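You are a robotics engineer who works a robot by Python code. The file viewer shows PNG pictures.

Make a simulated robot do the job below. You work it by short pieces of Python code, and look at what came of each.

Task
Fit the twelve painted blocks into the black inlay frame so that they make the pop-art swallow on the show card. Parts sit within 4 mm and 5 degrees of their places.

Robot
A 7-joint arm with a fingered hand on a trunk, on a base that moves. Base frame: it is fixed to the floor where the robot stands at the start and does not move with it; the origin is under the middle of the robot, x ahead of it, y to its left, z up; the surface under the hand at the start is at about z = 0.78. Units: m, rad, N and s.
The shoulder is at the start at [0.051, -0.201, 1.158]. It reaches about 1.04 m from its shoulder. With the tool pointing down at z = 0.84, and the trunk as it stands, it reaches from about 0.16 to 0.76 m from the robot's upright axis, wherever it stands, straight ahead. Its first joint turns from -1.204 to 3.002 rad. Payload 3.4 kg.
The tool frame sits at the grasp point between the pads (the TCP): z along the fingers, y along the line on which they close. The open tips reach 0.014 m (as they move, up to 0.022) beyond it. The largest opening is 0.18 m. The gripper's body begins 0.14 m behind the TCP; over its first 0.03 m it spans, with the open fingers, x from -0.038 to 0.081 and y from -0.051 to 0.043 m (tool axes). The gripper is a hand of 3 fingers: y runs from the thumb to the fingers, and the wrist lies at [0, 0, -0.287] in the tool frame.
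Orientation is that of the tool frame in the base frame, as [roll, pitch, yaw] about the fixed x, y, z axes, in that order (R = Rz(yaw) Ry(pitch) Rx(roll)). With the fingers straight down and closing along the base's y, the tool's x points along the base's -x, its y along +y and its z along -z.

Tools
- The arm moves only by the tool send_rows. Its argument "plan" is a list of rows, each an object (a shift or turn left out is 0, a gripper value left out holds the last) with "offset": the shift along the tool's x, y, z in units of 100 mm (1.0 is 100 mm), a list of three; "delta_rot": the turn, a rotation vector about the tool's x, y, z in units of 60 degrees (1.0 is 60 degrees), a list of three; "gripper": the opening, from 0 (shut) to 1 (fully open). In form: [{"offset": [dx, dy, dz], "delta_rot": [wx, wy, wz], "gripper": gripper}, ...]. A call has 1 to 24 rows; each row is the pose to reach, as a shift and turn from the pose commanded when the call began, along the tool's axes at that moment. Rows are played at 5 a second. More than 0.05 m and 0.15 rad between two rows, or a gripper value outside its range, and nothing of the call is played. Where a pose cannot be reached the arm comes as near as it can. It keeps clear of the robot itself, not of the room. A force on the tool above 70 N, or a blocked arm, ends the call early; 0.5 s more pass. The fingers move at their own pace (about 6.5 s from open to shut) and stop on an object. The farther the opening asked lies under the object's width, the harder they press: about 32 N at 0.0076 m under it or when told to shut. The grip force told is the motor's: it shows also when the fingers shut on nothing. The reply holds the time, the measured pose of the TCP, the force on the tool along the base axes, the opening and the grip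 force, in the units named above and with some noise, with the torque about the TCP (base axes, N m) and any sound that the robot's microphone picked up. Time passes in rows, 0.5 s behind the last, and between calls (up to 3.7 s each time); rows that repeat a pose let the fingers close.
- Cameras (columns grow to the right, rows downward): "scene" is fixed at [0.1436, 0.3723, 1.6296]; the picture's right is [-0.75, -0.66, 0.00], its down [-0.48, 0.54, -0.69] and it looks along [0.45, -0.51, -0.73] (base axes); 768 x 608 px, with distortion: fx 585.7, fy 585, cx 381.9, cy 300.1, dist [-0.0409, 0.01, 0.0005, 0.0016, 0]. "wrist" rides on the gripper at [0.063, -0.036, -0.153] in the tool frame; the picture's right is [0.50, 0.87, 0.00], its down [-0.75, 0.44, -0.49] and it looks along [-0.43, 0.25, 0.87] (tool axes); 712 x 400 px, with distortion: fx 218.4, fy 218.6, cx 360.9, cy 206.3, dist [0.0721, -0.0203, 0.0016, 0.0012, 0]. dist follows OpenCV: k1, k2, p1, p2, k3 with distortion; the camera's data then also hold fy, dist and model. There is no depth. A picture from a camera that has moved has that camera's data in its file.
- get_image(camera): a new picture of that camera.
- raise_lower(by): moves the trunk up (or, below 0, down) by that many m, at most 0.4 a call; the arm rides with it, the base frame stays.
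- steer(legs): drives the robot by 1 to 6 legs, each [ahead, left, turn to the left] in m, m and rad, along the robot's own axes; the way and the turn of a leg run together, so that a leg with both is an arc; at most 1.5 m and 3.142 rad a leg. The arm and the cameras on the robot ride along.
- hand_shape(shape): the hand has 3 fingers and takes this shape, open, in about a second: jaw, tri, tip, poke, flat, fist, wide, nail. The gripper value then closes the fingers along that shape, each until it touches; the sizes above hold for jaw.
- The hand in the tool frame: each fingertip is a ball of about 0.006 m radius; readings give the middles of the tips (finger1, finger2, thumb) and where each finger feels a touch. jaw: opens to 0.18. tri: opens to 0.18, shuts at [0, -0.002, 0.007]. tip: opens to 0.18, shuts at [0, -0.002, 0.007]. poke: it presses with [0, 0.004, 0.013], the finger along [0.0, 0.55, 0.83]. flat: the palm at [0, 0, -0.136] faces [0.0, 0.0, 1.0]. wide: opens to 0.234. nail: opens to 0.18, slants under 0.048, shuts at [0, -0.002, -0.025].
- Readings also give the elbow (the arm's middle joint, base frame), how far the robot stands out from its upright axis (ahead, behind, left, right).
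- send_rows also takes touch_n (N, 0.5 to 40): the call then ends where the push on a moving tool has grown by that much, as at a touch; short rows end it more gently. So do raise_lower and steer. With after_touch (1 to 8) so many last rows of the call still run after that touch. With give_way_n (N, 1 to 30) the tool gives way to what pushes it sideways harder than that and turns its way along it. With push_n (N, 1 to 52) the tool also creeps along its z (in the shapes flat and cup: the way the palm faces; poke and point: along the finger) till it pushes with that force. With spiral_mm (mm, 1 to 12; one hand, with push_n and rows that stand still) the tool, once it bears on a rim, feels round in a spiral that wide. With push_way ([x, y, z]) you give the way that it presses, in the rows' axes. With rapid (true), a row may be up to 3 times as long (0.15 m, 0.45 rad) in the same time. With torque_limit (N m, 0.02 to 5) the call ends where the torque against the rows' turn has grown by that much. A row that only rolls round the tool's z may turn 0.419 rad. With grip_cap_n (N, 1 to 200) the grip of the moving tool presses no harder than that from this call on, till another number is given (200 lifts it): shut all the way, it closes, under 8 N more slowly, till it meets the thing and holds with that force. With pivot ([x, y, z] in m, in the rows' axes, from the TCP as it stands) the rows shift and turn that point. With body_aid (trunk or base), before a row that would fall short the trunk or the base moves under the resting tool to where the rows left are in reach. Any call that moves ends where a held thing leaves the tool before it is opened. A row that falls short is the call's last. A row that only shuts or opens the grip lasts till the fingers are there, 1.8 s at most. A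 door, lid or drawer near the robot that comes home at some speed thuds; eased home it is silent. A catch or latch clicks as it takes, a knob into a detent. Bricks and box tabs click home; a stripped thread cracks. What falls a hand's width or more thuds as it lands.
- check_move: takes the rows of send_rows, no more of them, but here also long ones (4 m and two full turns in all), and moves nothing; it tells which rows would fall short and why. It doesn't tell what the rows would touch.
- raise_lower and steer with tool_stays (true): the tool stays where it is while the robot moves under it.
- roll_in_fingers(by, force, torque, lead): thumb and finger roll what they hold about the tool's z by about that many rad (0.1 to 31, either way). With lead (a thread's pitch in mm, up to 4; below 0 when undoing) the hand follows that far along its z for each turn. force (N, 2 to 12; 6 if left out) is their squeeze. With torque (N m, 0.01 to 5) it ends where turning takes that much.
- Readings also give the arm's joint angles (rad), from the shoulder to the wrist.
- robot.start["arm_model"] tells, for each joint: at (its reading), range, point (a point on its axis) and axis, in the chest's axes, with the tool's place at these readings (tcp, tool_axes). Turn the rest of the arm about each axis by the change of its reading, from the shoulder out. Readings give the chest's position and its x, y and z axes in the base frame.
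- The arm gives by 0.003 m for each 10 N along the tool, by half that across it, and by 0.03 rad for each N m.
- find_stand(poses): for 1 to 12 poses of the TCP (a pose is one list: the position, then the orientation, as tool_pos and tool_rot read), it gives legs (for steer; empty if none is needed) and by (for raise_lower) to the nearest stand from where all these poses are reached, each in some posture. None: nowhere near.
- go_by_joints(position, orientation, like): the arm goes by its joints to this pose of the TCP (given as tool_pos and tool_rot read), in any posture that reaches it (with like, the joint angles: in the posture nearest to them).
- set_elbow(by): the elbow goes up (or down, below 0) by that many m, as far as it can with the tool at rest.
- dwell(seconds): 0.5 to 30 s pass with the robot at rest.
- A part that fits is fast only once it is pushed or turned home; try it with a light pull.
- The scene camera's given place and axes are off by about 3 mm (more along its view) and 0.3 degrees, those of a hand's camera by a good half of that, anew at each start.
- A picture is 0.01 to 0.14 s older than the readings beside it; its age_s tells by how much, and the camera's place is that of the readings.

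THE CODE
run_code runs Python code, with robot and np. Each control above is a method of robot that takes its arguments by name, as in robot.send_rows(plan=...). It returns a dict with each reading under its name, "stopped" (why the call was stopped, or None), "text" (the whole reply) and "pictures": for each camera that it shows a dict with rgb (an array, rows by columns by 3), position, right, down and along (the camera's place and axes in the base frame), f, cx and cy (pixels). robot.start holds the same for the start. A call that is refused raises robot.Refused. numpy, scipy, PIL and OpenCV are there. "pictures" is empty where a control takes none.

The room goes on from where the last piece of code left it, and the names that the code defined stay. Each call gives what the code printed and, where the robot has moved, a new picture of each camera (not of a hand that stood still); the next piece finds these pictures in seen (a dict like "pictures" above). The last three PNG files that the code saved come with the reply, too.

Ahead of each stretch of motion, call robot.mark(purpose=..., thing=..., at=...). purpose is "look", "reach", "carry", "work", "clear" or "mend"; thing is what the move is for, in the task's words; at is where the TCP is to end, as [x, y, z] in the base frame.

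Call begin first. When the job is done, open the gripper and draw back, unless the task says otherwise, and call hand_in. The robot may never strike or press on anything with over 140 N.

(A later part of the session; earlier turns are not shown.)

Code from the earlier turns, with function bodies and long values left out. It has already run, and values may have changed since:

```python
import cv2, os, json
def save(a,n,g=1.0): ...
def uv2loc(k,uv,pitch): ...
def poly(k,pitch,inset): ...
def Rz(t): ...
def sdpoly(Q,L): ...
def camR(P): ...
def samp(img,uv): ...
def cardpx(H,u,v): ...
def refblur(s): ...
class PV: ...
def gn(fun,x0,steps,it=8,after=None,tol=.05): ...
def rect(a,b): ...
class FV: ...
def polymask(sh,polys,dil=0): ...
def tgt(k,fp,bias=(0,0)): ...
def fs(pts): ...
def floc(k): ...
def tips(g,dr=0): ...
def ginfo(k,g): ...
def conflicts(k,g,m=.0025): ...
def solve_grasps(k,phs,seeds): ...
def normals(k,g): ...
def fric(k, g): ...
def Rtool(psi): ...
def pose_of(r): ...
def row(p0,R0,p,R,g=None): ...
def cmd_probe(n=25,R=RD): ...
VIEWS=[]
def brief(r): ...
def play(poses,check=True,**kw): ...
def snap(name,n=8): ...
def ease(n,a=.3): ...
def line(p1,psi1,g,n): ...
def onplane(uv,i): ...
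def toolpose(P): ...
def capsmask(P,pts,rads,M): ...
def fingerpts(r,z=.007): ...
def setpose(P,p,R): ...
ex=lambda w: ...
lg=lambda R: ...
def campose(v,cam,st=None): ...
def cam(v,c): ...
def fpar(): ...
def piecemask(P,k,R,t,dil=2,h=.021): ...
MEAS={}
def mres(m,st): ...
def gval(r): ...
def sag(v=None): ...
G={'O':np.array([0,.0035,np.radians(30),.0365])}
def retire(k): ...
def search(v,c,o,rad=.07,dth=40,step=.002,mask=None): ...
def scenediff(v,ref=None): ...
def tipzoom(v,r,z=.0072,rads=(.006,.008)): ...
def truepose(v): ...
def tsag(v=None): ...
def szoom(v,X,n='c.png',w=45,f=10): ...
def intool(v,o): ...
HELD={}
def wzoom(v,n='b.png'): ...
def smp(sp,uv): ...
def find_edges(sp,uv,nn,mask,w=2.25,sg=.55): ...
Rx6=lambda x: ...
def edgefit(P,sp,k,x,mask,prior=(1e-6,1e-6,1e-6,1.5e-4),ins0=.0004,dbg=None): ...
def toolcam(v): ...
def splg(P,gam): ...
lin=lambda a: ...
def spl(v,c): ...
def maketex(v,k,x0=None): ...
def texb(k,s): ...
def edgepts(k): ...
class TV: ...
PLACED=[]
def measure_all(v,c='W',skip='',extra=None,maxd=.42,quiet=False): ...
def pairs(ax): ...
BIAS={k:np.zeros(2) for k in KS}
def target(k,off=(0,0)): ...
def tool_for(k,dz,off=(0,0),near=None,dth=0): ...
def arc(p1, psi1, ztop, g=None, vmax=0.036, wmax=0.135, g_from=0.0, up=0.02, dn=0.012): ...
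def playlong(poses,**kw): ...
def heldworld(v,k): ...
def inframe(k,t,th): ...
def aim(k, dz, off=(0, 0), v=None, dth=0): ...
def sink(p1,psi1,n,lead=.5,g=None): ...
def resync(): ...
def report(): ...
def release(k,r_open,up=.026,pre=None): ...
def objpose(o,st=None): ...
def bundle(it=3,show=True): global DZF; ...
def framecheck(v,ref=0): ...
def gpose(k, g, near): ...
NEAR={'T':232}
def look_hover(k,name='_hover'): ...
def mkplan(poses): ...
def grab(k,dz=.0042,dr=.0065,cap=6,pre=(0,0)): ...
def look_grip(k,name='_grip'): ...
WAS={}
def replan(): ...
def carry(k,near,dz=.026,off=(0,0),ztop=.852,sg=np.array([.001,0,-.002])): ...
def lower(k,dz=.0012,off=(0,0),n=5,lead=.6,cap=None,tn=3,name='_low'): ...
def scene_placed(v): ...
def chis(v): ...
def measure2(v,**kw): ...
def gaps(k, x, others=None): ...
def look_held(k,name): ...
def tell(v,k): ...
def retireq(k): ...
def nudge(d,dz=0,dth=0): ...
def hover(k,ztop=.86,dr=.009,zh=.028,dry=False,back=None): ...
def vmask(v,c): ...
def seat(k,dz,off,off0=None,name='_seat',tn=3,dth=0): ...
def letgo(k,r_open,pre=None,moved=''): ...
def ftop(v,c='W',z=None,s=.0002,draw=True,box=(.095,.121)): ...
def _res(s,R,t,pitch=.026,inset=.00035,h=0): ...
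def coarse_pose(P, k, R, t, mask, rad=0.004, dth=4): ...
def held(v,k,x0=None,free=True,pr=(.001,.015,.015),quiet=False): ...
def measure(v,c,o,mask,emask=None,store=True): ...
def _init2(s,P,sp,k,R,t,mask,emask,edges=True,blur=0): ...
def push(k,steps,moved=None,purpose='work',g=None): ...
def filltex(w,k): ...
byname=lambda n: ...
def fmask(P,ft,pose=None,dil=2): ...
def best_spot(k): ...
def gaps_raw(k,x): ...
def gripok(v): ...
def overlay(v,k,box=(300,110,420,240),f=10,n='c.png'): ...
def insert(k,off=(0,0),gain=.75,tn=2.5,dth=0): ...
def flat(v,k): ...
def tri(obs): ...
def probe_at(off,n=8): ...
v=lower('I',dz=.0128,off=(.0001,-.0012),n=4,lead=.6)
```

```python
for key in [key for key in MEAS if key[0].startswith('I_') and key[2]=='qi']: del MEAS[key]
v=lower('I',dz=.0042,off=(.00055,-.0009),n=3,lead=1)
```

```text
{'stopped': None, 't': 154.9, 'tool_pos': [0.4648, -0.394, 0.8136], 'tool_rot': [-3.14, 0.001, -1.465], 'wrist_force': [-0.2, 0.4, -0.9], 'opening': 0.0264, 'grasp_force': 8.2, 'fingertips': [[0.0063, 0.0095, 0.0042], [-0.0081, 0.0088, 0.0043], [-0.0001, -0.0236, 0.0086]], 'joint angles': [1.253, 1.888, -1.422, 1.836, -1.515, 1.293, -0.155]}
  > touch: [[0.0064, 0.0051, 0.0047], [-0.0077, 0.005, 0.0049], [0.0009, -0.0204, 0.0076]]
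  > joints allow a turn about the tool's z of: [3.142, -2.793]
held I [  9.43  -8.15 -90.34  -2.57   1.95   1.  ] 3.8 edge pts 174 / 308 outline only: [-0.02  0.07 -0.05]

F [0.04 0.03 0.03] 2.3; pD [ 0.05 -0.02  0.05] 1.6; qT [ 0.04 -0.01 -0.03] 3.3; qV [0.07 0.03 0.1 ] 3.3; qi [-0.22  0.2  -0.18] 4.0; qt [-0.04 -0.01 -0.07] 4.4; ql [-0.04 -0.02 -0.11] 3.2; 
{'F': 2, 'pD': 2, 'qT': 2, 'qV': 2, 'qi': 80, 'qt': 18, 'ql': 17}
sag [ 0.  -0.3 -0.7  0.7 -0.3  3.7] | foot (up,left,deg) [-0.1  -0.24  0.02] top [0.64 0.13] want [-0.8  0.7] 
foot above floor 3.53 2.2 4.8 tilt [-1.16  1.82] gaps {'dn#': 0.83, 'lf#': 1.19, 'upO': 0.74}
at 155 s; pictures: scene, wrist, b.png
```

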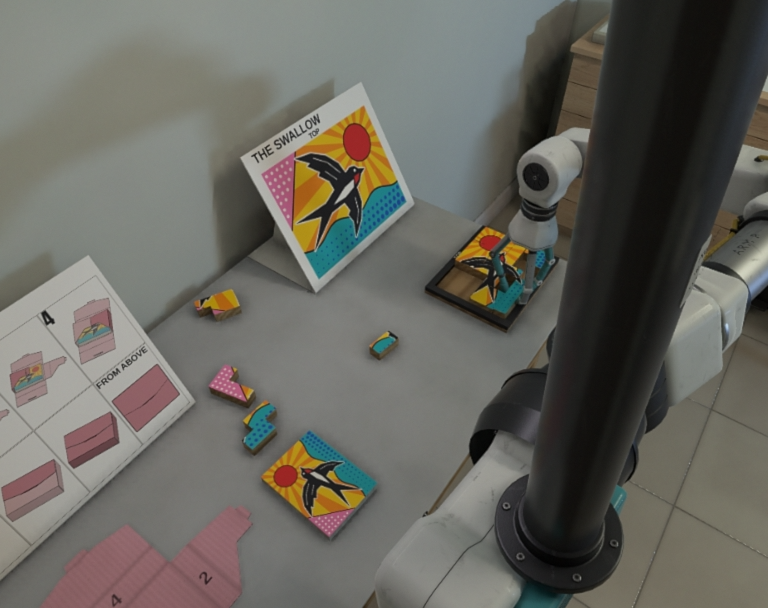

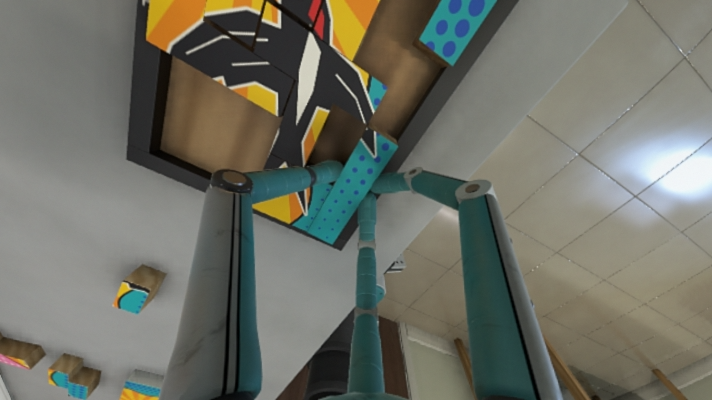

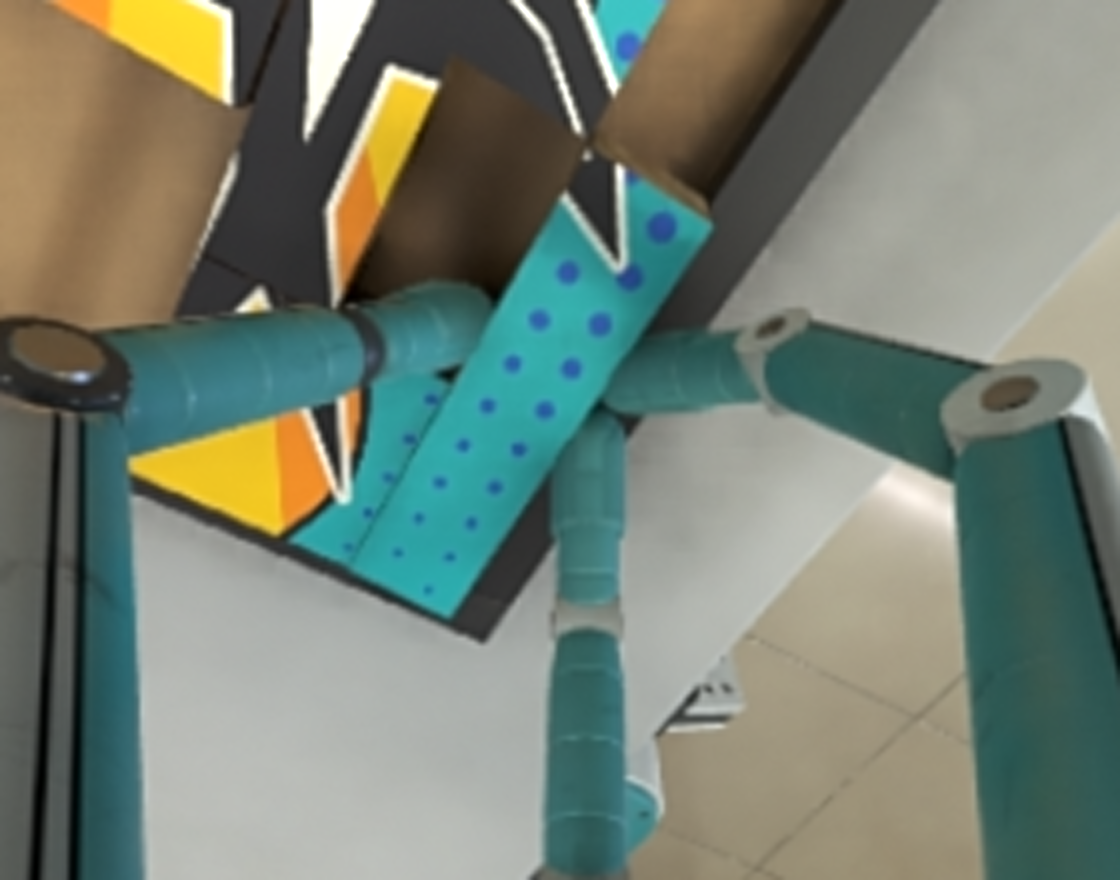

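```python
for key in [key for key in MEAS if key[0].startswith('I_') and key[2]=='qi']: del MEAS[key]
v=letgo('I',.0285,pre=nudge((-.0016,.0009),.0006,0)); flat(v,'I')
PLACED_=list(PLACED); best_spot('D'); best_spot('S')
```

```text
{'stopped': None, 't': 156.6, 'tool_pos': [0.4637, -0.3924, 0.813], 'tool_rot': [-3.14, 0.001, -1.465], 'wrist_force': [-0.4, -1.0, 0.6], 'opening': 0.0438, 'grasp_force': 0.0, 'fingertips': [[0.024, 0.0146, 0.0069], [-0.0245, 0.015, 0.0069], [0.0, -0.0292, 0.0074]], 'joint angles': [1.288, 1.894, -1.445, 1.841, -1.522, 1.304, -0.155]}
  > joints allow a turn about the tool's z of: [3.142, -2.793]

F [-0.01 -0.    0.04] 2.6; pD [ 0.   -0.04 -0.07] 1.7; qO [ 0.11 -0.03  0.19] 3.1; qT [ 0.01 -0.01 -0.04] 3.4; qV [0.04 0.04 0.1 ] 3.3; qi [-0.1   0.18  0.06] 3.9; qt [-0.04 -0.06 -0.02] 4.5; ql [-0.03  0.   -0.1 ] 3.3; qI [-0.01  0.    0.06] 3.9; 
{'F': 4, 'pD': 1, 'qO': 4, 'qT': 1, 'qV': 3, 'qi': 69, 'qt': 3, 'ql': 18, 'qI': 1}
   O [ 0.11  1.   -0.36] want [-0.25  0.65]
   T [0.25 0.89 0.22] want [0.04 0.27]
   V [ 0.75  0.53 -0.11] want [0.6 0.2]
   i [ 0.51  0.72 -0.04] want [ 0.24 -0.34]
   U [ 0.47 -1.05  0.2 ] want [ 0.6 -0.6]
   t [ 1.34 -1.15 -0.09] want [ 0.63 -0.47]
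   l [-0.94 -1.22  0.29] want [-0.8 -0.9]
   I [-0.96  0.66 -0.05] want [-0.8  0.7]
  flat? I dz,tilt [-0.06 -0.2  -0.22]
best D [-0.42  0.93 -0.  ] {'dnI': 1.25, 'lfO': 0.77, 'rtT': 0.79, 'upT': 1.18}
best S [ 0.03 -0.24 -0.03] {'dn#': 0.98, 'dnl': 1.68, 'lfI': 1.58, 'lfT': 1.67, 'rtl': 1.53, 'upT': 0.9, 'upi': 1.19}
at 157 s; pictures: scene, wrist, b.png
```

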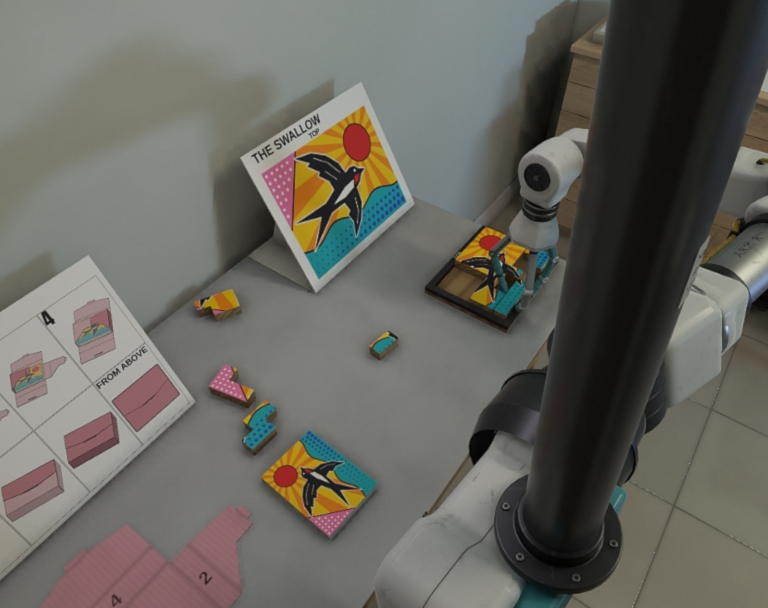

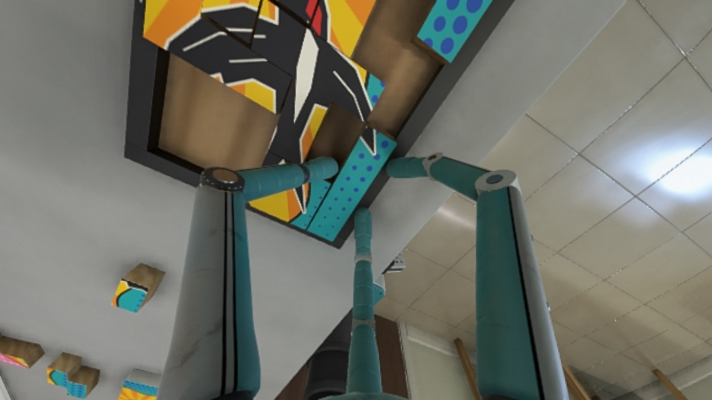

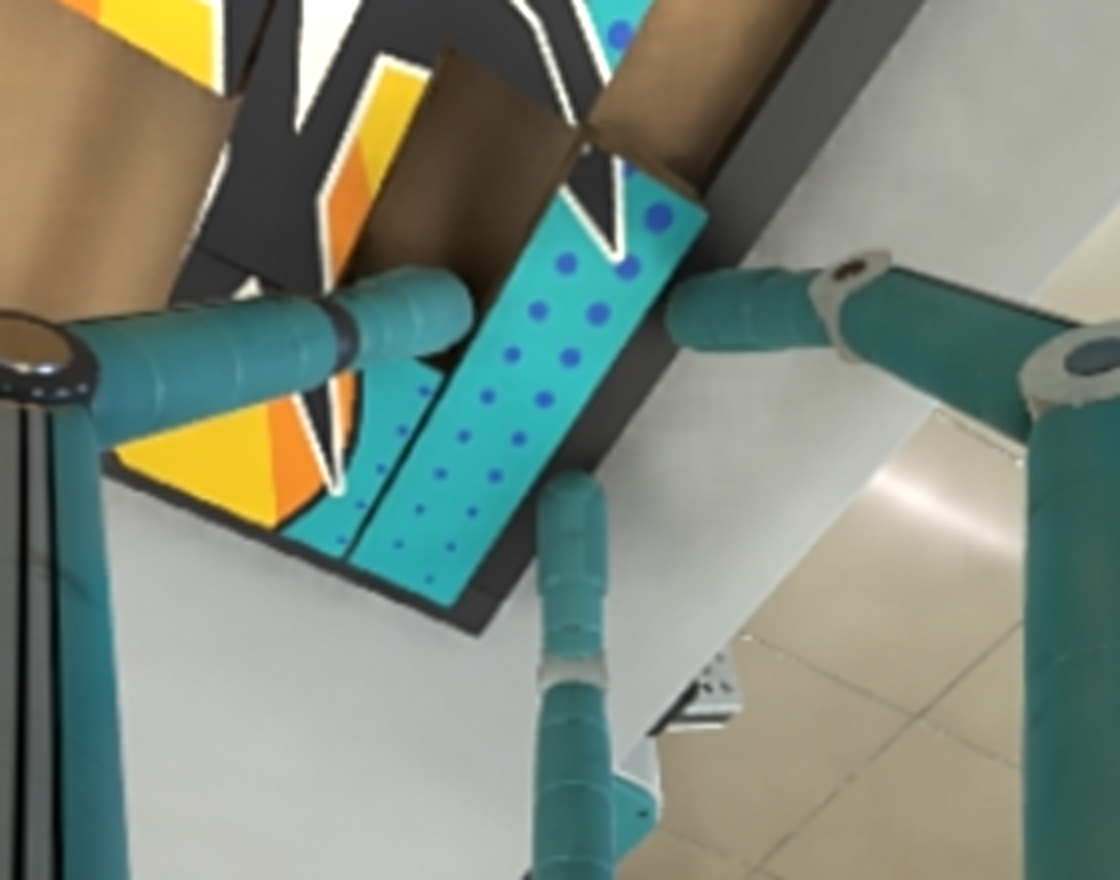

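```python
for key in [key for key in MEAS if key[0].startswith('I_') and key[2]=='qi']: del MEAS[key]
G['S']=np.array([-.0124,.005,np.radians(37),.0203]); NEAR['S']=130
v=hover('S',dr=.008)
def tipplot(k,pre,dr,n='c.png'):
    a=np.full((700,700,3),255,np.uint8); f=lambda p:np.int32(np.round(350-np.array(p)[...,::-1]*6000))
    cv2.polylines(a,[f(poly(k,.026,.00035))],True,(0,0,0),2)
    for d,sh,col in ((.002,(0,0),(0,150,0)),(.002+dr,pre,(255,0,0))):
        for t in tips(G[k],d)[0]+sh: cv2.circle(a,tuple(f(t)),42,col,1)
    print('clearance',(sdpoly(tips(G[k],.002+dr)[0]+pre,poly(k,.026,.00035))*1e3-7).round(1)); save(a,n)
tipplot('S',(-.0013,0),.008)
```

```text
23 129.7 every row is in reach
{'stopped': None, 't': 161.8, 'tool_pos': [0.6122, 0.1311, 0.8277], 'tool_rot': [3.14, 0.005, -0.882], 'wrist_force': [0.4, 0.8, -0.5], 'opening': 0.0441, 'grasp_force': 0.1, 'fingertips': [[0.024, 0.0146, 0.0069], [-0.0245, 0.0153, 0.0065], [0.0, -0.0292, 0.0074]], 'joint angles': [1.412, 0.576, -1.353, 1.862, -1.763, 1.702, 0.562]}
  > joints allow a turn about the tool's z of: [2.443, -3.491]
search 40.9 [ 2. -2.  0.]
pL [ 1.04 -2.22  0.07] 1.6; pD [ 0.73 -2.69 -0.16] 1.3; pS [ 0.62 -2.14 -0.05] 1.2; 
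   edges [(7, 0.14), (10, 0.15), (40, 0.03), (3, 1.02), (14, -0.07), (23, 0.02), (61, -0.03), (23, -0.02)]
tex S [ 0.07  0.05 -0.05 -0.   -0.   -0.    0.37]

sag [-0.4  1.4 -1.3  0.5  2.7 -4.7]
clearance [3.6 8.9 3.4]
at 162 s; pictures: scene, wrist, a.png, b.png, c.png
```

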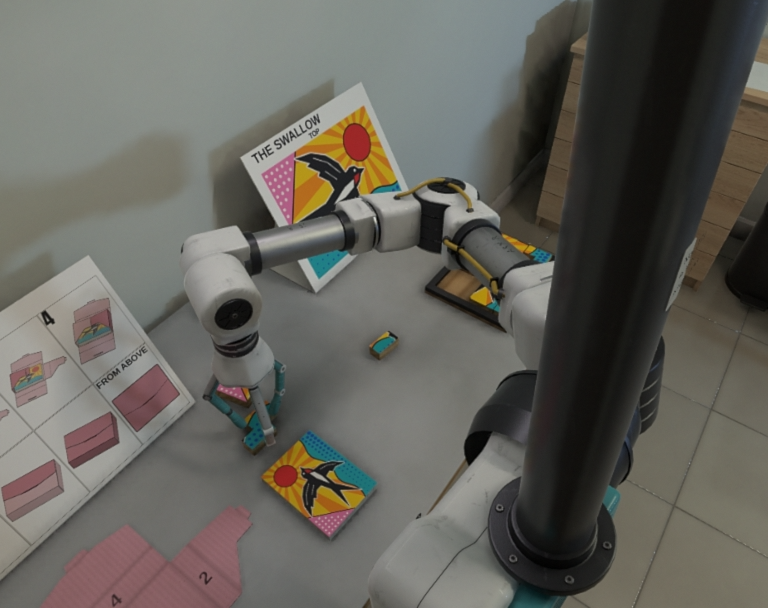

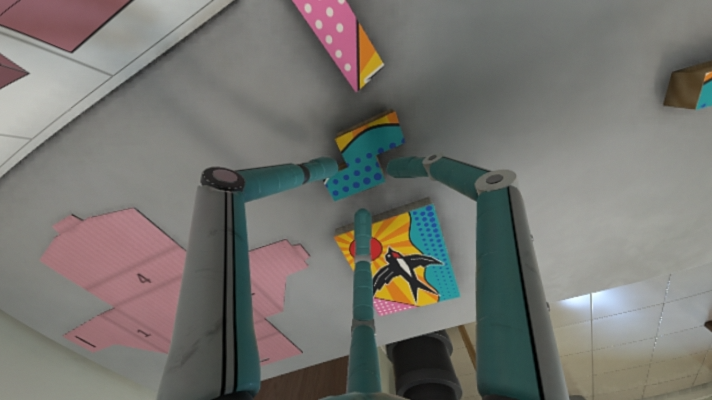

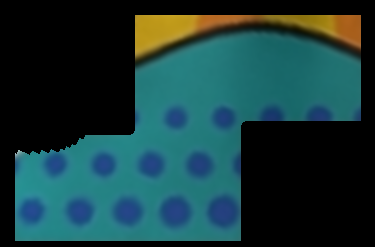

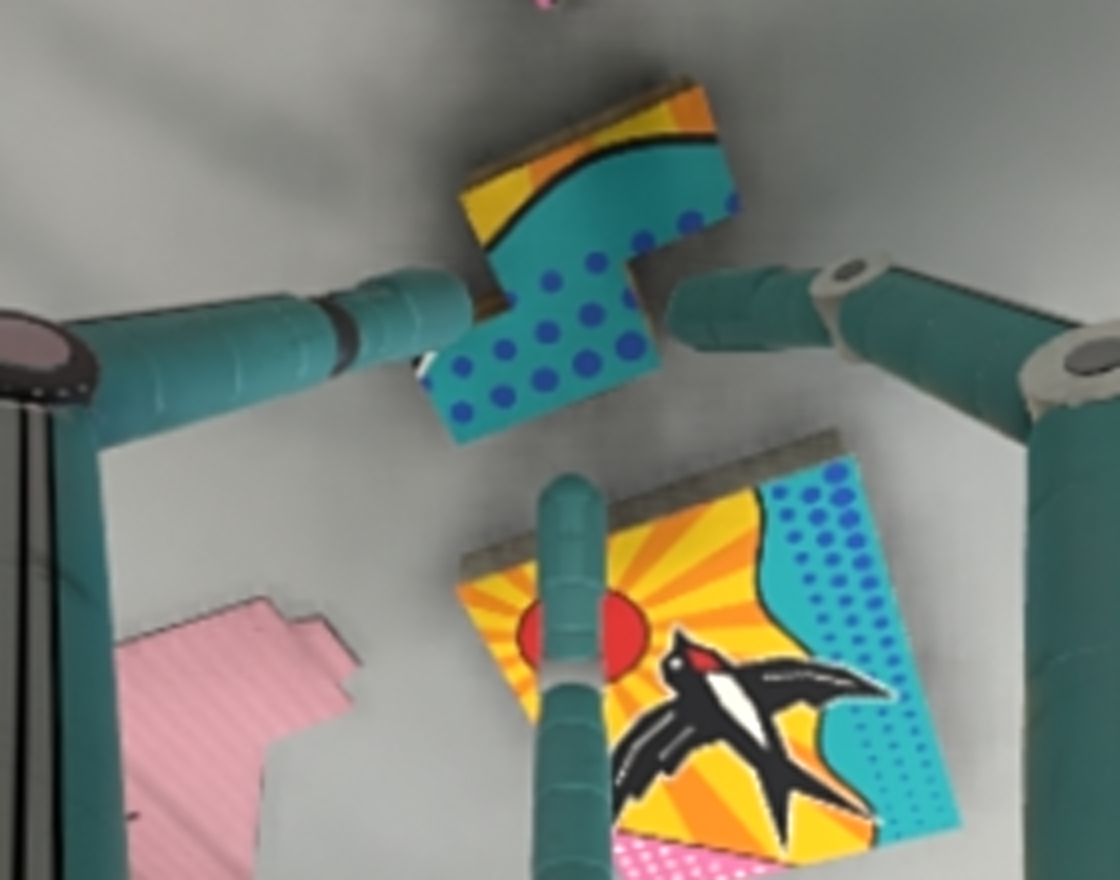

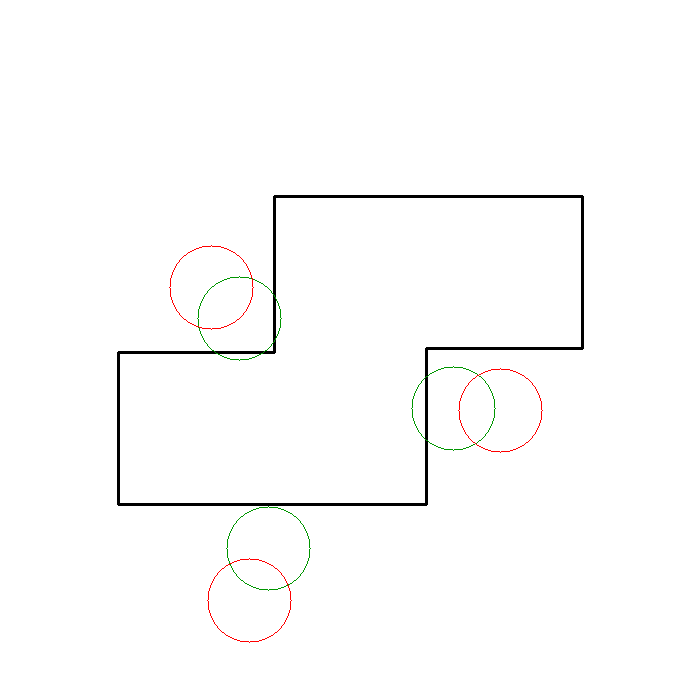

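```python
v=grab('S',dz=.005,dr=.008,pre=(-.0012,0),cap=8)
BIAS['S']=np.array([.0001,-.00024])
if gripok(v) and np.abs(HELD['S'][:2]-WAS['S'][:2]).max()<.004 and abs(HELD['S'][2]-WAS['S'][2])<.07:
    HELD['S'][1]-=.0007; HELD['S'][3]+=.001
    v=carry('S',133,dz=.0265,sg=np.array([0,-.0005,-.0008]),ztop=.853); overlay(v,'S',(290,90,430,230),9)
```

```text
{'stopped': None, 't': 163.6, 'tool_pos': [0.6138, 0.1299, 0.8047], 'tool_rot': [3.141, -0.001, -0.872], 'wrist_force': [-0.3, -0.2, -0.3], 'opening': 0.0319, 'grasp_force': 5.1, 'fingertips': [[0.0174, 0.0112, 0.0067], [-0.0164, 0.0098, 0.0062], [0.0002, -0.0198, 0.006]], 'joint angles': [1.386, 0.578, -1.375, 1.85, -1.803, 1.674, 0.543]}
  > touch: [[0.0141, 0.0079, 0.0056], [-0.0147, 0.0067, 0.0068], [0.0001, -0.0168, 0.0068]]
  > joints allow a turn about the tool's z of: [2.618, -3.491]

sag [ 0.9  0.4 -0.9 -3.3 -3.1  0.1]
was  S [  -9.96   -6.49 -127.29   -5.37    0.01   -0.26]
held S [ -10.87   -5.92 -130.5    -4.99   -0.28   -0.62] 1.9 edge pts 115 / 290 outline only: [-0.   -0.01  0.01]
held S [ -10.78   -5.87 -130.36   -5.37    0.01   -0.26] 2.3 edge pts 110 / 290 outline only: [-0.01  0.04 -0.  ]
25 136.1 every row is in reach
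{'stopped': None, 't': 166.8, 'tool_pos': [0.5464, -0.1713, 0.855], 'tool_rot': [-3.138, 0.003, -0.822], 'wrist_force': [0.7, -0.3, -0.2], 'opening': 0.0314, 'grasp_force': 6.3, 'fingertips': [[0.0178, 0.0105, 0.0074], [-0.0166, 0.0109, 0.0063], [0.0, -0.0214, 0.0076]], 'joint angles': [1.306, 1.438, -1.21, 2.091, -1.62, 1.59, -0.105]}
  > touch: [[0.0146, 0.0071, 0.0067], [-0.0139, 0.0056, 0.0067], [0.0005, -0.0177, 0.0073]]
  > joints allow a turn about the tool's z of: [2.967, -2.793]
{'stopped': None, 't': 169.5, 'tool_pos': [0.4807, -0.4687, 0.8375], 'tool_rot': [3.141, -0.004, -0.768], 'wrist_force': [0.9, -1.0, -0.5], 'opening': 0.031, 'grasp_force': 5.5, 'fingertips': [[0.0168, 0.0101, 0.0068], [-0.0179, 0.0088, 0.0076], [0.0, -0.0214, 0.0076]], 'joint angles': [1.278, 1.857, -1.374, 1.602, -1.475, 1.372, -1.051]}
  > touch: [[0.0143, 0.0069, 0.0068], [-0.0153, 0.0062, 0.007], [0.0007, -0.0187, 0.0069]]
  > joints allow a turn about the tool's z of: [4.014, -1.92]
held S [ -10.53   -6.9  -131.59   -5.01   -0.31   -0.16] 4.0 edge pts 145 / 290 outline only: [ 0.03 -0.02 -0.04]

F [-0.25 -0.11 -0.04] 2.8; qT [-0.01  0.05 -0.02] 2.8; qV [-0.01 -0.07 -0.01] 2.7; qi [0.12 0.05 0.25] 5.3; qU [-0.09  0.02  0.02] 4.9; qt [-0.   -0.04  0.04] 3.8; ql [ 0.12  0.02 -0.05] 3.1; 
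{'F': 7, 'qT': 2, 'qV': 1, 'qi': 14, 'qU': 12, 'qt': 6, 'ql': 5}
sag [-0.7  0.1 -0.7 -4.3 -4.9 -3.7] | foot (up,left,deg) [-0.28  0.78 -1.45] top [-0.43  0.76] want [ 0.1  -0.24] 
foot above floor 26.03 25.8 26.2 tilt [ 0.09 -0.38] gaps {'dn#': 0.34, 'dnl': 0.36, 'lfI': -0.06, 'lfT': 0.67, 'rtl': 1.88, 'upT': 0.26, 'upi': 1.26}
at 170 s; pictures: scene, wrist, b.png, c.png
```

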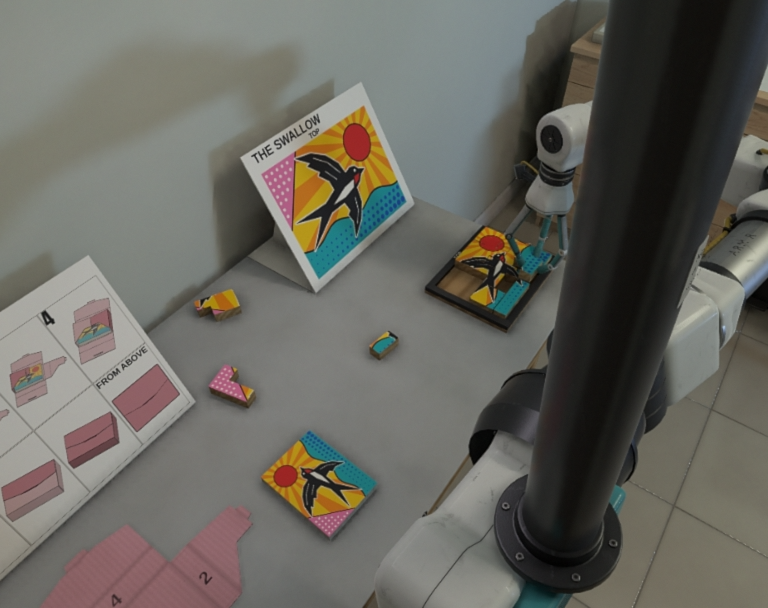

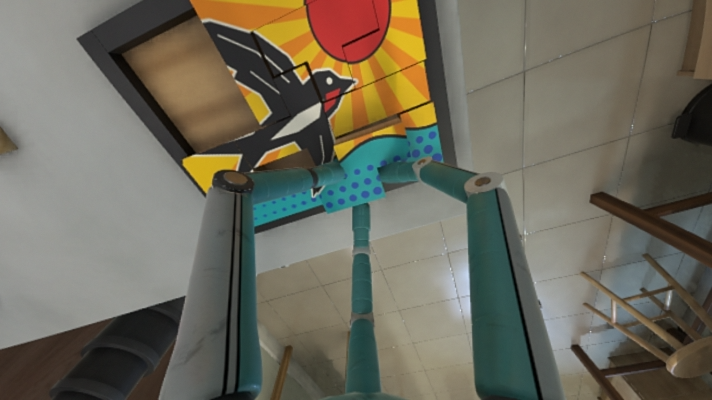

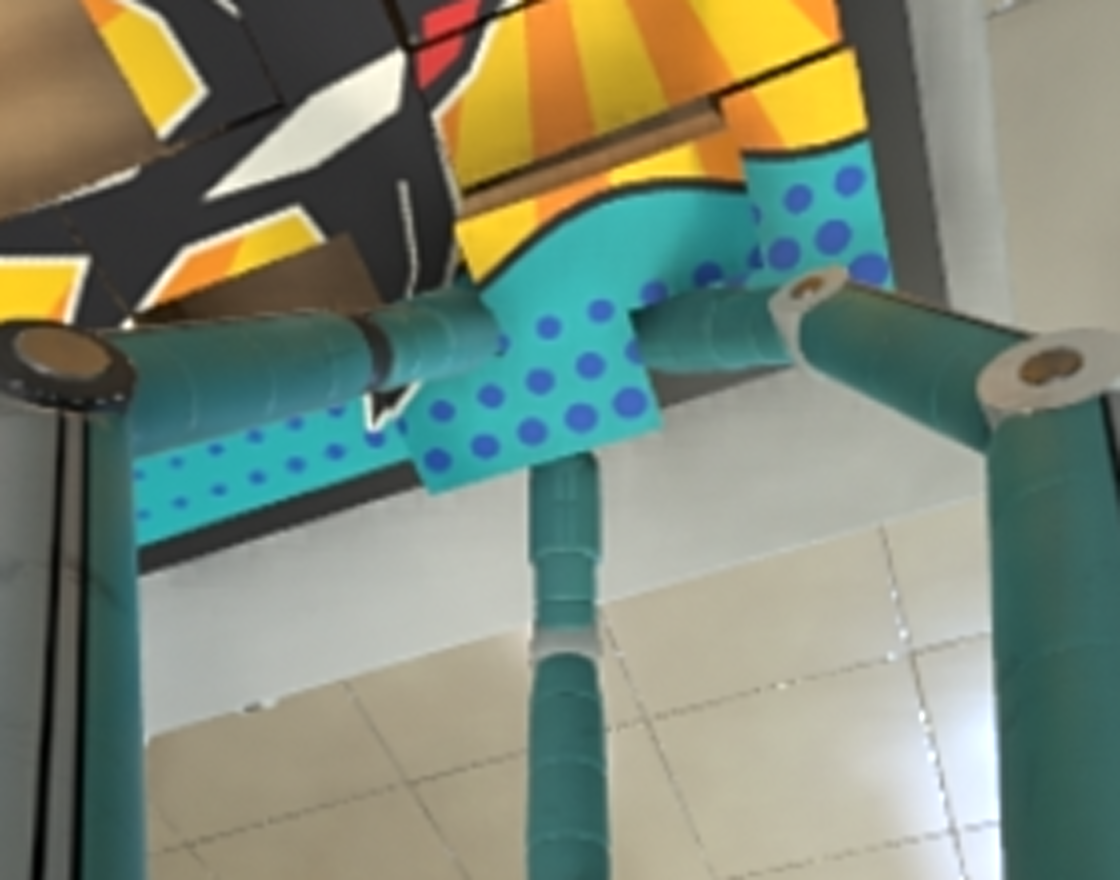

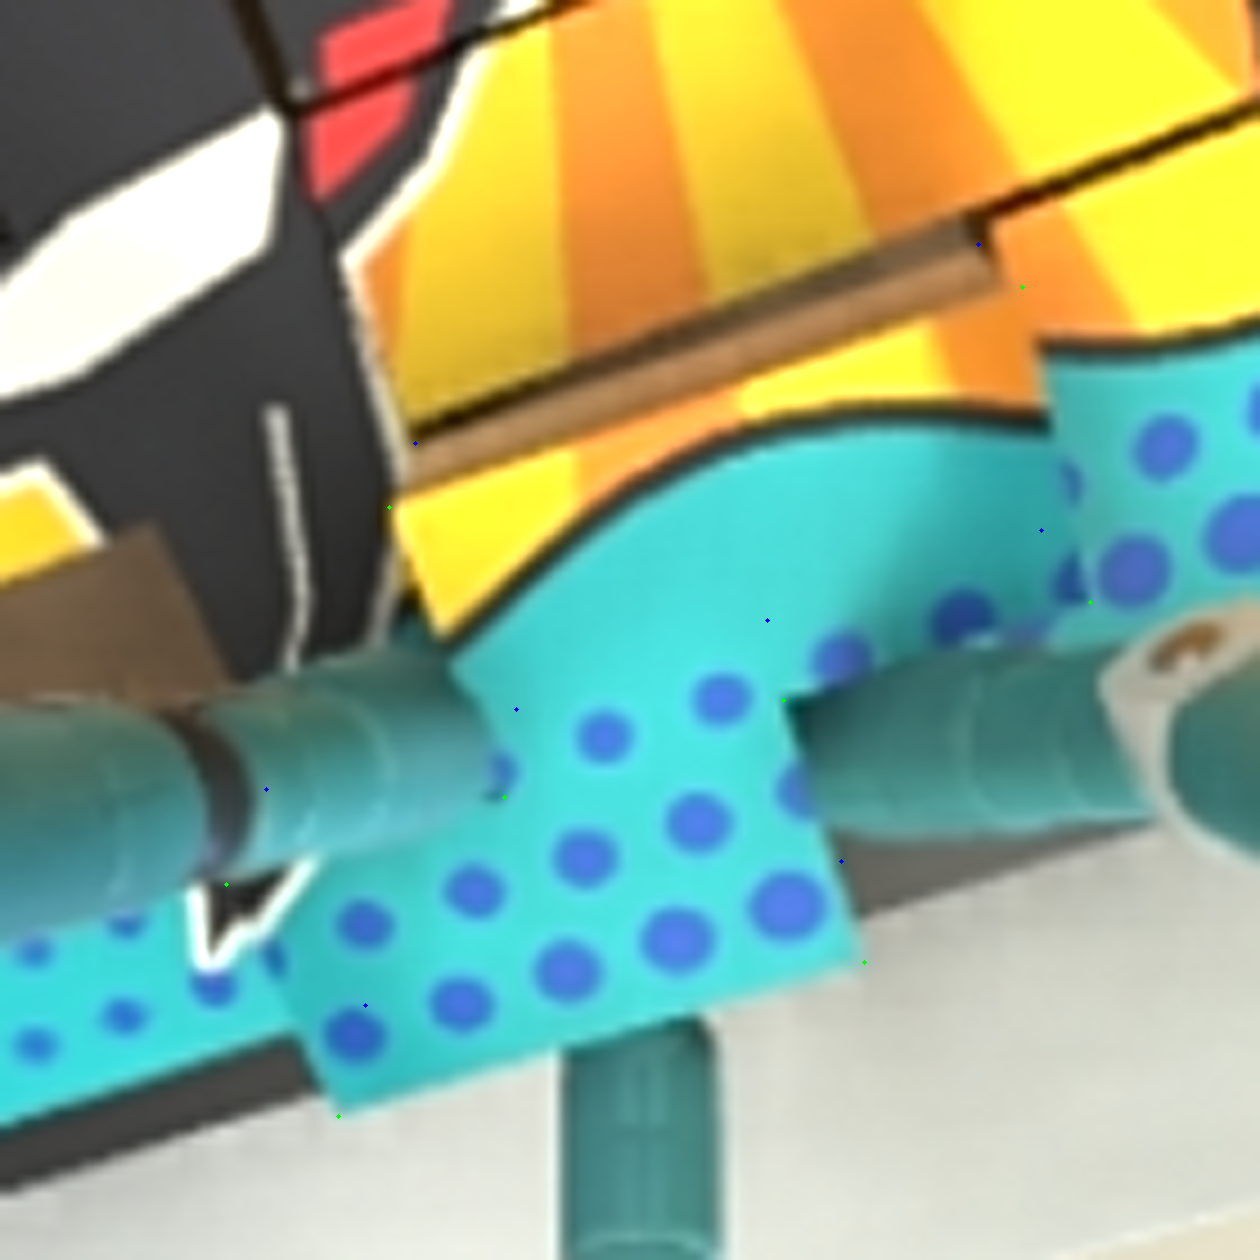

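```python
def mingap(v,k,nowall=True):
    t,R=heldworld(v,k); g=gaps(k,inframe(k,t-.022*R[:,2],np.arctan2(R[1,0],R[0,0]))); return min(x for n,x in g.items() if not(nowall and '#' in n))
v=lower('S',dz=.0232,n=2,lead=.5,off=(-.0003,0))
if mingap(v,'S')>.1:
    v=insert('S',off=(-.0002,0),gain=.6)
```

```text
{'stopped': None, 't': 170.4, 'tool_pos': [0.483, -0.4712, 0.8356], 'tool_rot': [3.141, -0.005, -0.742], 'wrist_force': [0.0, -0.3, -0.7], 'opening': 0.0315, 'grasp_force': 5.6, 'fingertips': [[0.0168, 0.0101, 0.0068], [-0.0183, 0.0093, 0.0058], [0.0, -0.0214, 0.0076]], 'joint angles': [1.274, 1.854, -1.379, 1.593, -1.473, 1.367, -1.086]}
  > touch: [[0.0138, 0.0085, 0.0074], [-0.0137, 0.0059, 0.0062], [0.0013, -0.0179, 0.0068]]
  > joints allow a turn about the tool's z of: [4.014, -1.92]
held S [ -10.57   -6.74 -131.34   -4.96   -0.26   -0.54] 4.0 edge pts 144 / 290 outline only: [ 0.02 -0.01 -0.03]

F [-0.04 -0.09  0.03] 2.8; qT [-0.03  0.1  -0.01] 2.9; qV [0.03 0.02 0.  ] 2.7; qi [0.13 0.05 0.45] 5.4; qU [-0.01 -0.02  0.  ] 4.9; qt [ 0.   -0.02  0.06] 3.8; ql [ 0.01 -0.02  0.  ] 3.2; 
{'F': 4, 'qT': 2, 'qV': 1, 'qi': 13, 'qU': 5, 'qt': 5, 'ql': 5}
sag [-0.5 -0.5 -0.5 -4.1 -4.7 -0.7] | foot (up,left,deg) [-0.3  -0.85  0.42] top [-0.33 -0.98] want [ 0.1  -0.24] 
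foot above floor 23.42 23.2 23.6 tilt [ 0.33 -0.05] gaps {'dn#': 0.36, 'dnl': 1.55, 'lfI': 2.21, 'lfT': 2.21, 'rtl': 0.99, 'upT': 1.46, 'upi': 1.34}
{'stopped': None, 't': 171.7, 'tool_pos': [0.4833, -0.469, 0.8256], 'tool_rot': [3.141, -0.005, -0.742], 'wrist_force': [0.5, -0.1, -0.4], 'opening': 0.0315, 'grasp_force': 5.4, 'fingertips': [[0.0168, 0.0101, 0.0068], [-0.0175, 0.0093, 0.006], [0.0, -0.0214, 0.0076]], 'joint angles': [1.265, 1.847, -1.396, 1.593, -1.473, 1.34, -1.082]}
  > touch: [[0.0147, 0.0077, 0.0074], [-0.0144, 0.0055, 0.0063], [0.0012, -0.0191, 0.007]]
  > joints allow a turn about the tool's z of: [4.014, -1.92]
held S [ -10.47   -6.69 -131.2    -5.32   -0.01   -1.06] 4.0 edge pts 125 / 290 outline only: [ 0.05 -0.1  -0.05]

F [-0.18 -0.16 -0.  ] 2.7; qT [-0.02  0.05  0.02] 2.9; qV [-0.   -0.03 -0.  ] 2.7; qi [ 0.08 -0.02  0.16] 5.4; qU [-0.01  0.   -0.05] 4.9; qt [-0.02 -0.02  0.04] 3.9; ql [ 0.06  0.03 -0.08] 3.3; qI [-0.01  0.    0.05] 3.3; 
{'F': 5, 'qT': 2, 'qV': 1, 'qi': 22, 'qU': 5, 'qt': 6, 'ql': 11, 'qI': 1}
sag [ 0.4  0.  -0.6 -4.4 -4.9  3.9] | foot (up,left,deg) [0.44 0.14 0.58] top [ 0.61 -0.06] want [ 0.1  -0.24] 
foot above floor 12.78 12.2 13.3 tilt [0.47 0.49] gaps {'dn#': 1.0, 'dnl': 2.31, 'lfI': 1.24, 'lfT': 1.15, 'rtl': 1.91, 'upT': 0.76, 'upi': 0.51}
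at 172 s; pictures: scene, wrist, b.png
```

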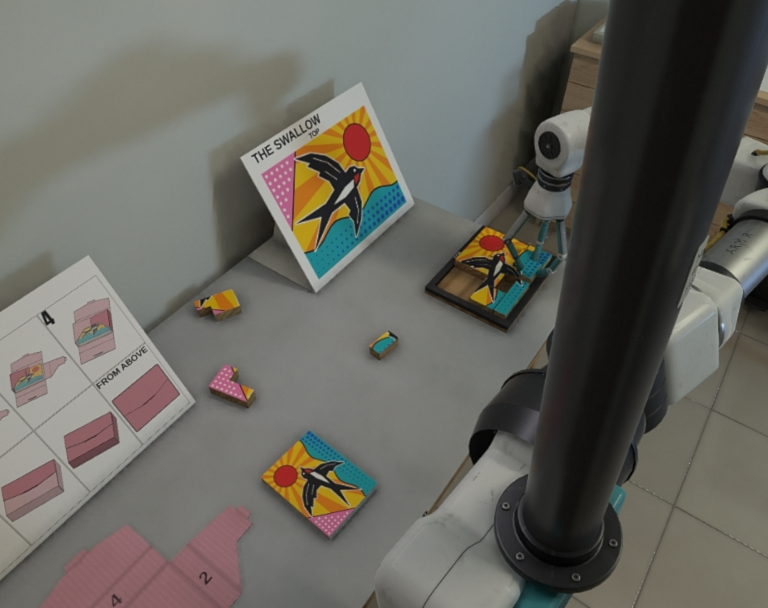

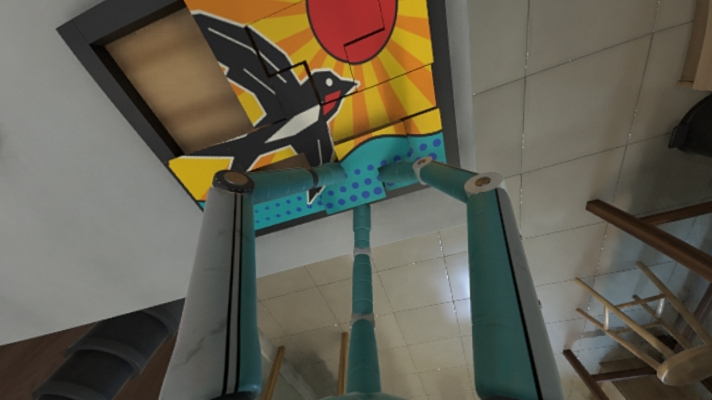

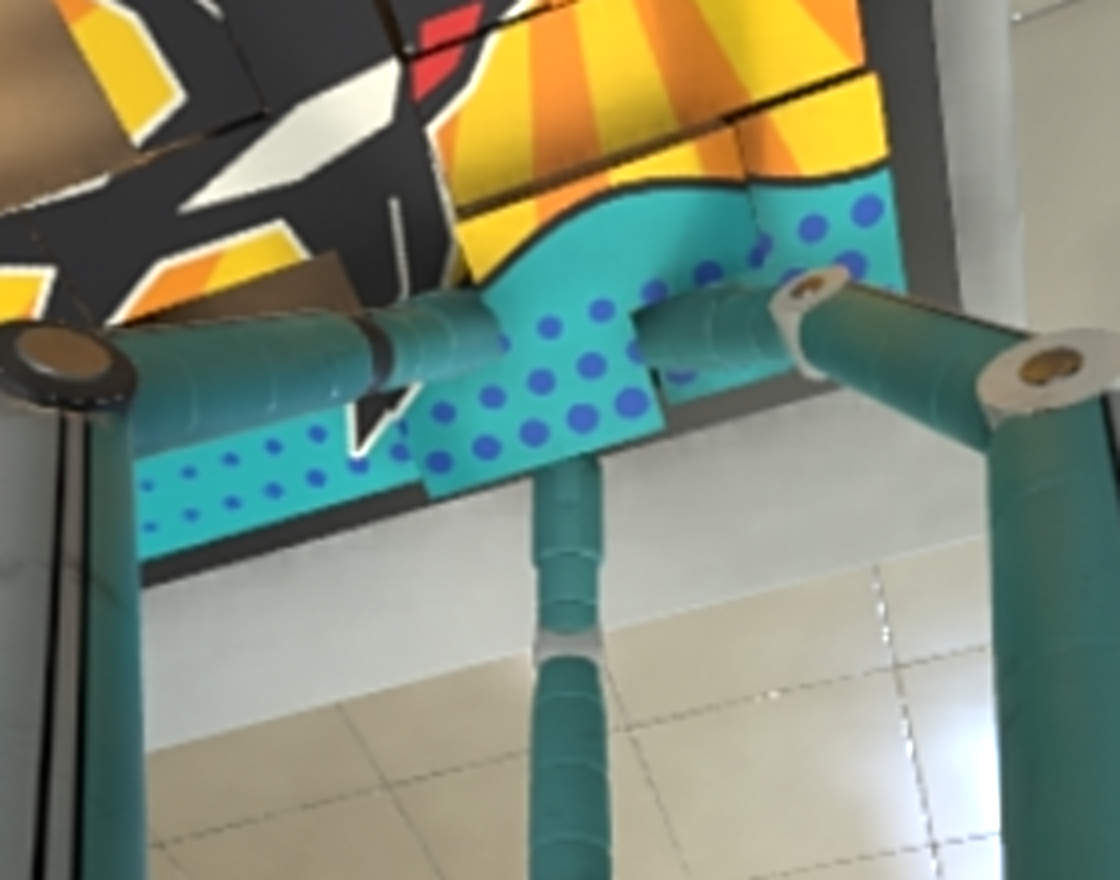

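```python
import inspect
v=VIEWS[-1]; print(v['r']['text']); wzoom(v)
```

```text
t: 171.7
tool_pos: [0.4833, -0.469, 0.8256]
tool_rot: [3.141, -0.005, -0.742]
wrist_force: [0.5, -0.1, -0.4]
torque: [0.0, -0.01, 0.03]
opening: 0.0315
grasp_force: 5.4
shape: jaw
fingertips: [[0.0168, 0.0101, 0.0068], [-0.0175, 0.0093, 0.006], [0.0, -0.0214, 0.0076]]
touch: [[0.0147, 0.0077, 0.0074], [-0.0144, 0.0055, 0.0063], [0.0012, -0.0191, 0.007]]
joint angles: [1.265, 1.847, -1.396, 1.593, -1.473, 1.34, -1.082]
elbow: [0.1352, -0.4056, 1.1929]
joints allow a turn about the tool's z of: [4.014, -1.92]
trunk travel left (down, up): [-0.267, 0.276]
robot x, y, heading: [0.1512, 0.1744, -0.004]
stands out: [0.43, 0.291, 0.269, 0.753]
chest position: [0.183, 0.1636, 1.1597]
chest axes: [[0.9943, 0.0021, -0.1063], [-0.0014, 1.0, 0.0069], [0.1063, -0.0067, 0.9943]]
at 172 s; pictures: b.png
```

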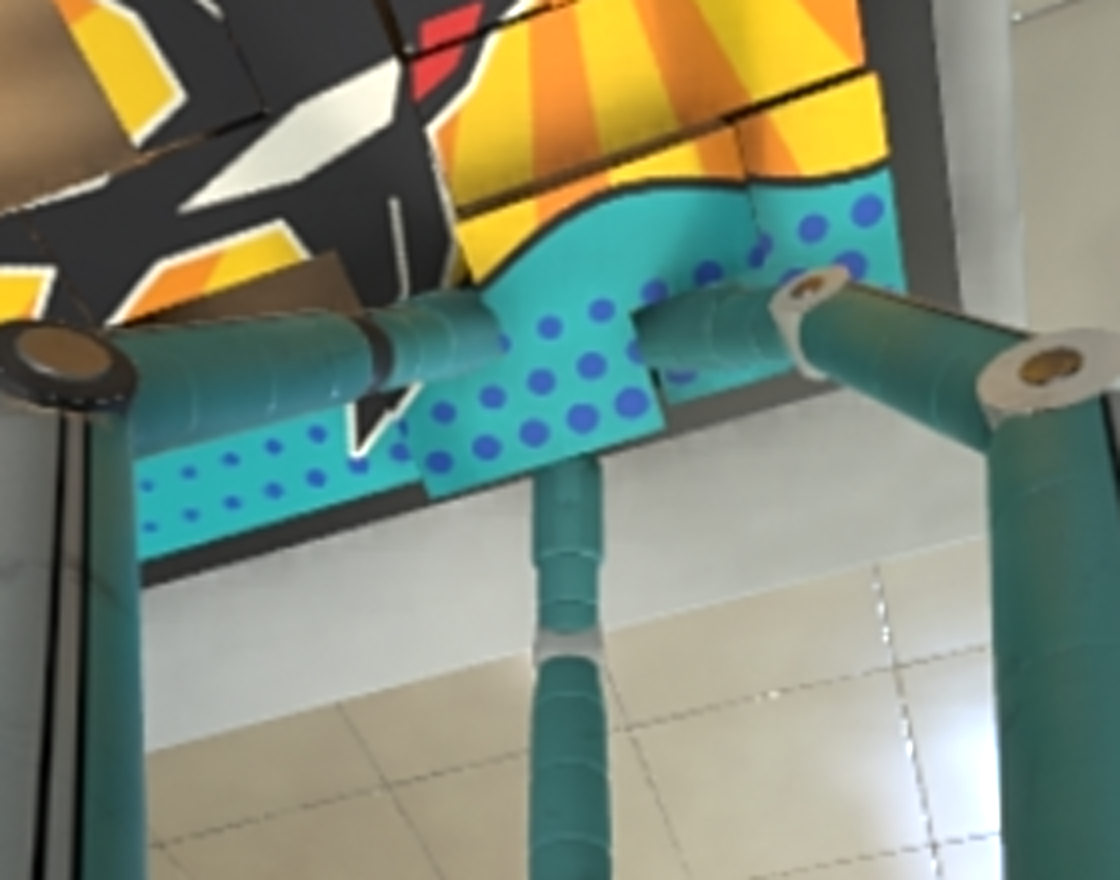

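```python
v=letgo('S',.0240,pre=nudge((0,0),.0002,-.3)); flat(v,'S'); print(v['r']['text'])
```

```text
{'stopped': None, 't': 172.6, 'tool_pos': [0.4817, -0.4711, 0.825], 'tool_rot': [3.141, -0.004, -0.752], 'wrist_force': [0.1, -1.4, -0.1], 'opening': 0.0344, 'grasp_force': 0.1, 'fingertips': [[0.0187, 0.0124, 0.0077], [-0.0186, 0.0114, 0.0064], [0.0003, -0.0226, 0.0071]], 'joint angles': [1.264, 1.848, -1.396, 1.592, -1.471, 1.339, -1.077]}
  > touch: [-, -, [0.0008, -0.0189, 0.0067]]
  > joints allow a turn about the tool's z of: [4.014, -1.92]

F [-0.16 -0.08 -0.  ] 3.0; qT [-0.   -0.   -0.02] 3.0; qV [-0.01 -0.09  0.02] 2.8; qi [ 0.06  0.02 -0.11] 5.5; qU [-0.01  0.04 -0.09] 4.9; qt [-0.04 -0.06  0.06] 3.9; ql [ 0.15  0.11 -0.07] 3.5; qI [ 0.03 -0.04  0.08] 3.9; qS [0.05 0.14 0.88] 4.8; 
{'F': 3, 'qT': 3, 'qV': 1, 'qi': 10, 'qU': 2, 'qt': 9, 'ql': 15, 'qI': 1, 'qS': 28}
   O [ 0.12  1.   -0.35] want [-0.25  0.65]
   T [0.26 0.91 0.22] want [0.04 0.27]
   V [ 0.76  0.53 -0.1 ] want [0.6 0.2]
   i [0.62 0.77 0.1 ] want [ 0.24 -0.34]
   U [ 0.45 -1.02  0.22] want [ 0.6 -0.6]
   t [ 1.36 -1.15 -0.08] want [ 0.63 -0.47]
   l [-0.85 -1.19  0.31] want [-0.8 -0.9]
   I [-0.91  0.7  -0.03] want [-0.8  0.7]
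   S [-3.15  1.39  5.22] want [ 0.1  -0.24]
  flat? S dz,tilt [ 9.47 -1.09 -6.01]
t: 172.6
tool_pos: [0.4817, -0.4711, 0.825]
tool_rot: [3.141, -0.004, -0.752]
wrist_force: [0.1, -1.4, -0.1]
torque: [-0.01, -0.03, -0.01]
opening: 0.0344
grasp_force: 0.1
shape: jaw
fingertips: [[0.0187, 0.0124, 0.0077], [-0.0186, 0.0114, 0.0064], [0.0003, -0.0226, 0.0071]]
touch: [-, -, [0.0008, -0.0189, 0.0067]]
joint angles: [1.264, 1.848, -1.396, 1.592, -1.471, 1.339, -1.077]
elbow: [0.1367, -0.4059, 1.1916]
joints allow a turn about the tool's z of: [4.014, -1.92]
trunk travel left (down, up): [-0.267, 0.276]
robot x, y, heading: [0.1512, 0.1744, -0.004]
stands out: [0.429, 0.291, 0.269, 0.754]
chest position: [0.183, 0.1637, 1.1597]
chest axes: [[0.9943, 0.0022, -0.1063], [-0.0014, 1.0, 0.0069], [0.1063, -0.0067, 0.9943]]
at 173 s; pictures: scene, wrist, b.png
```

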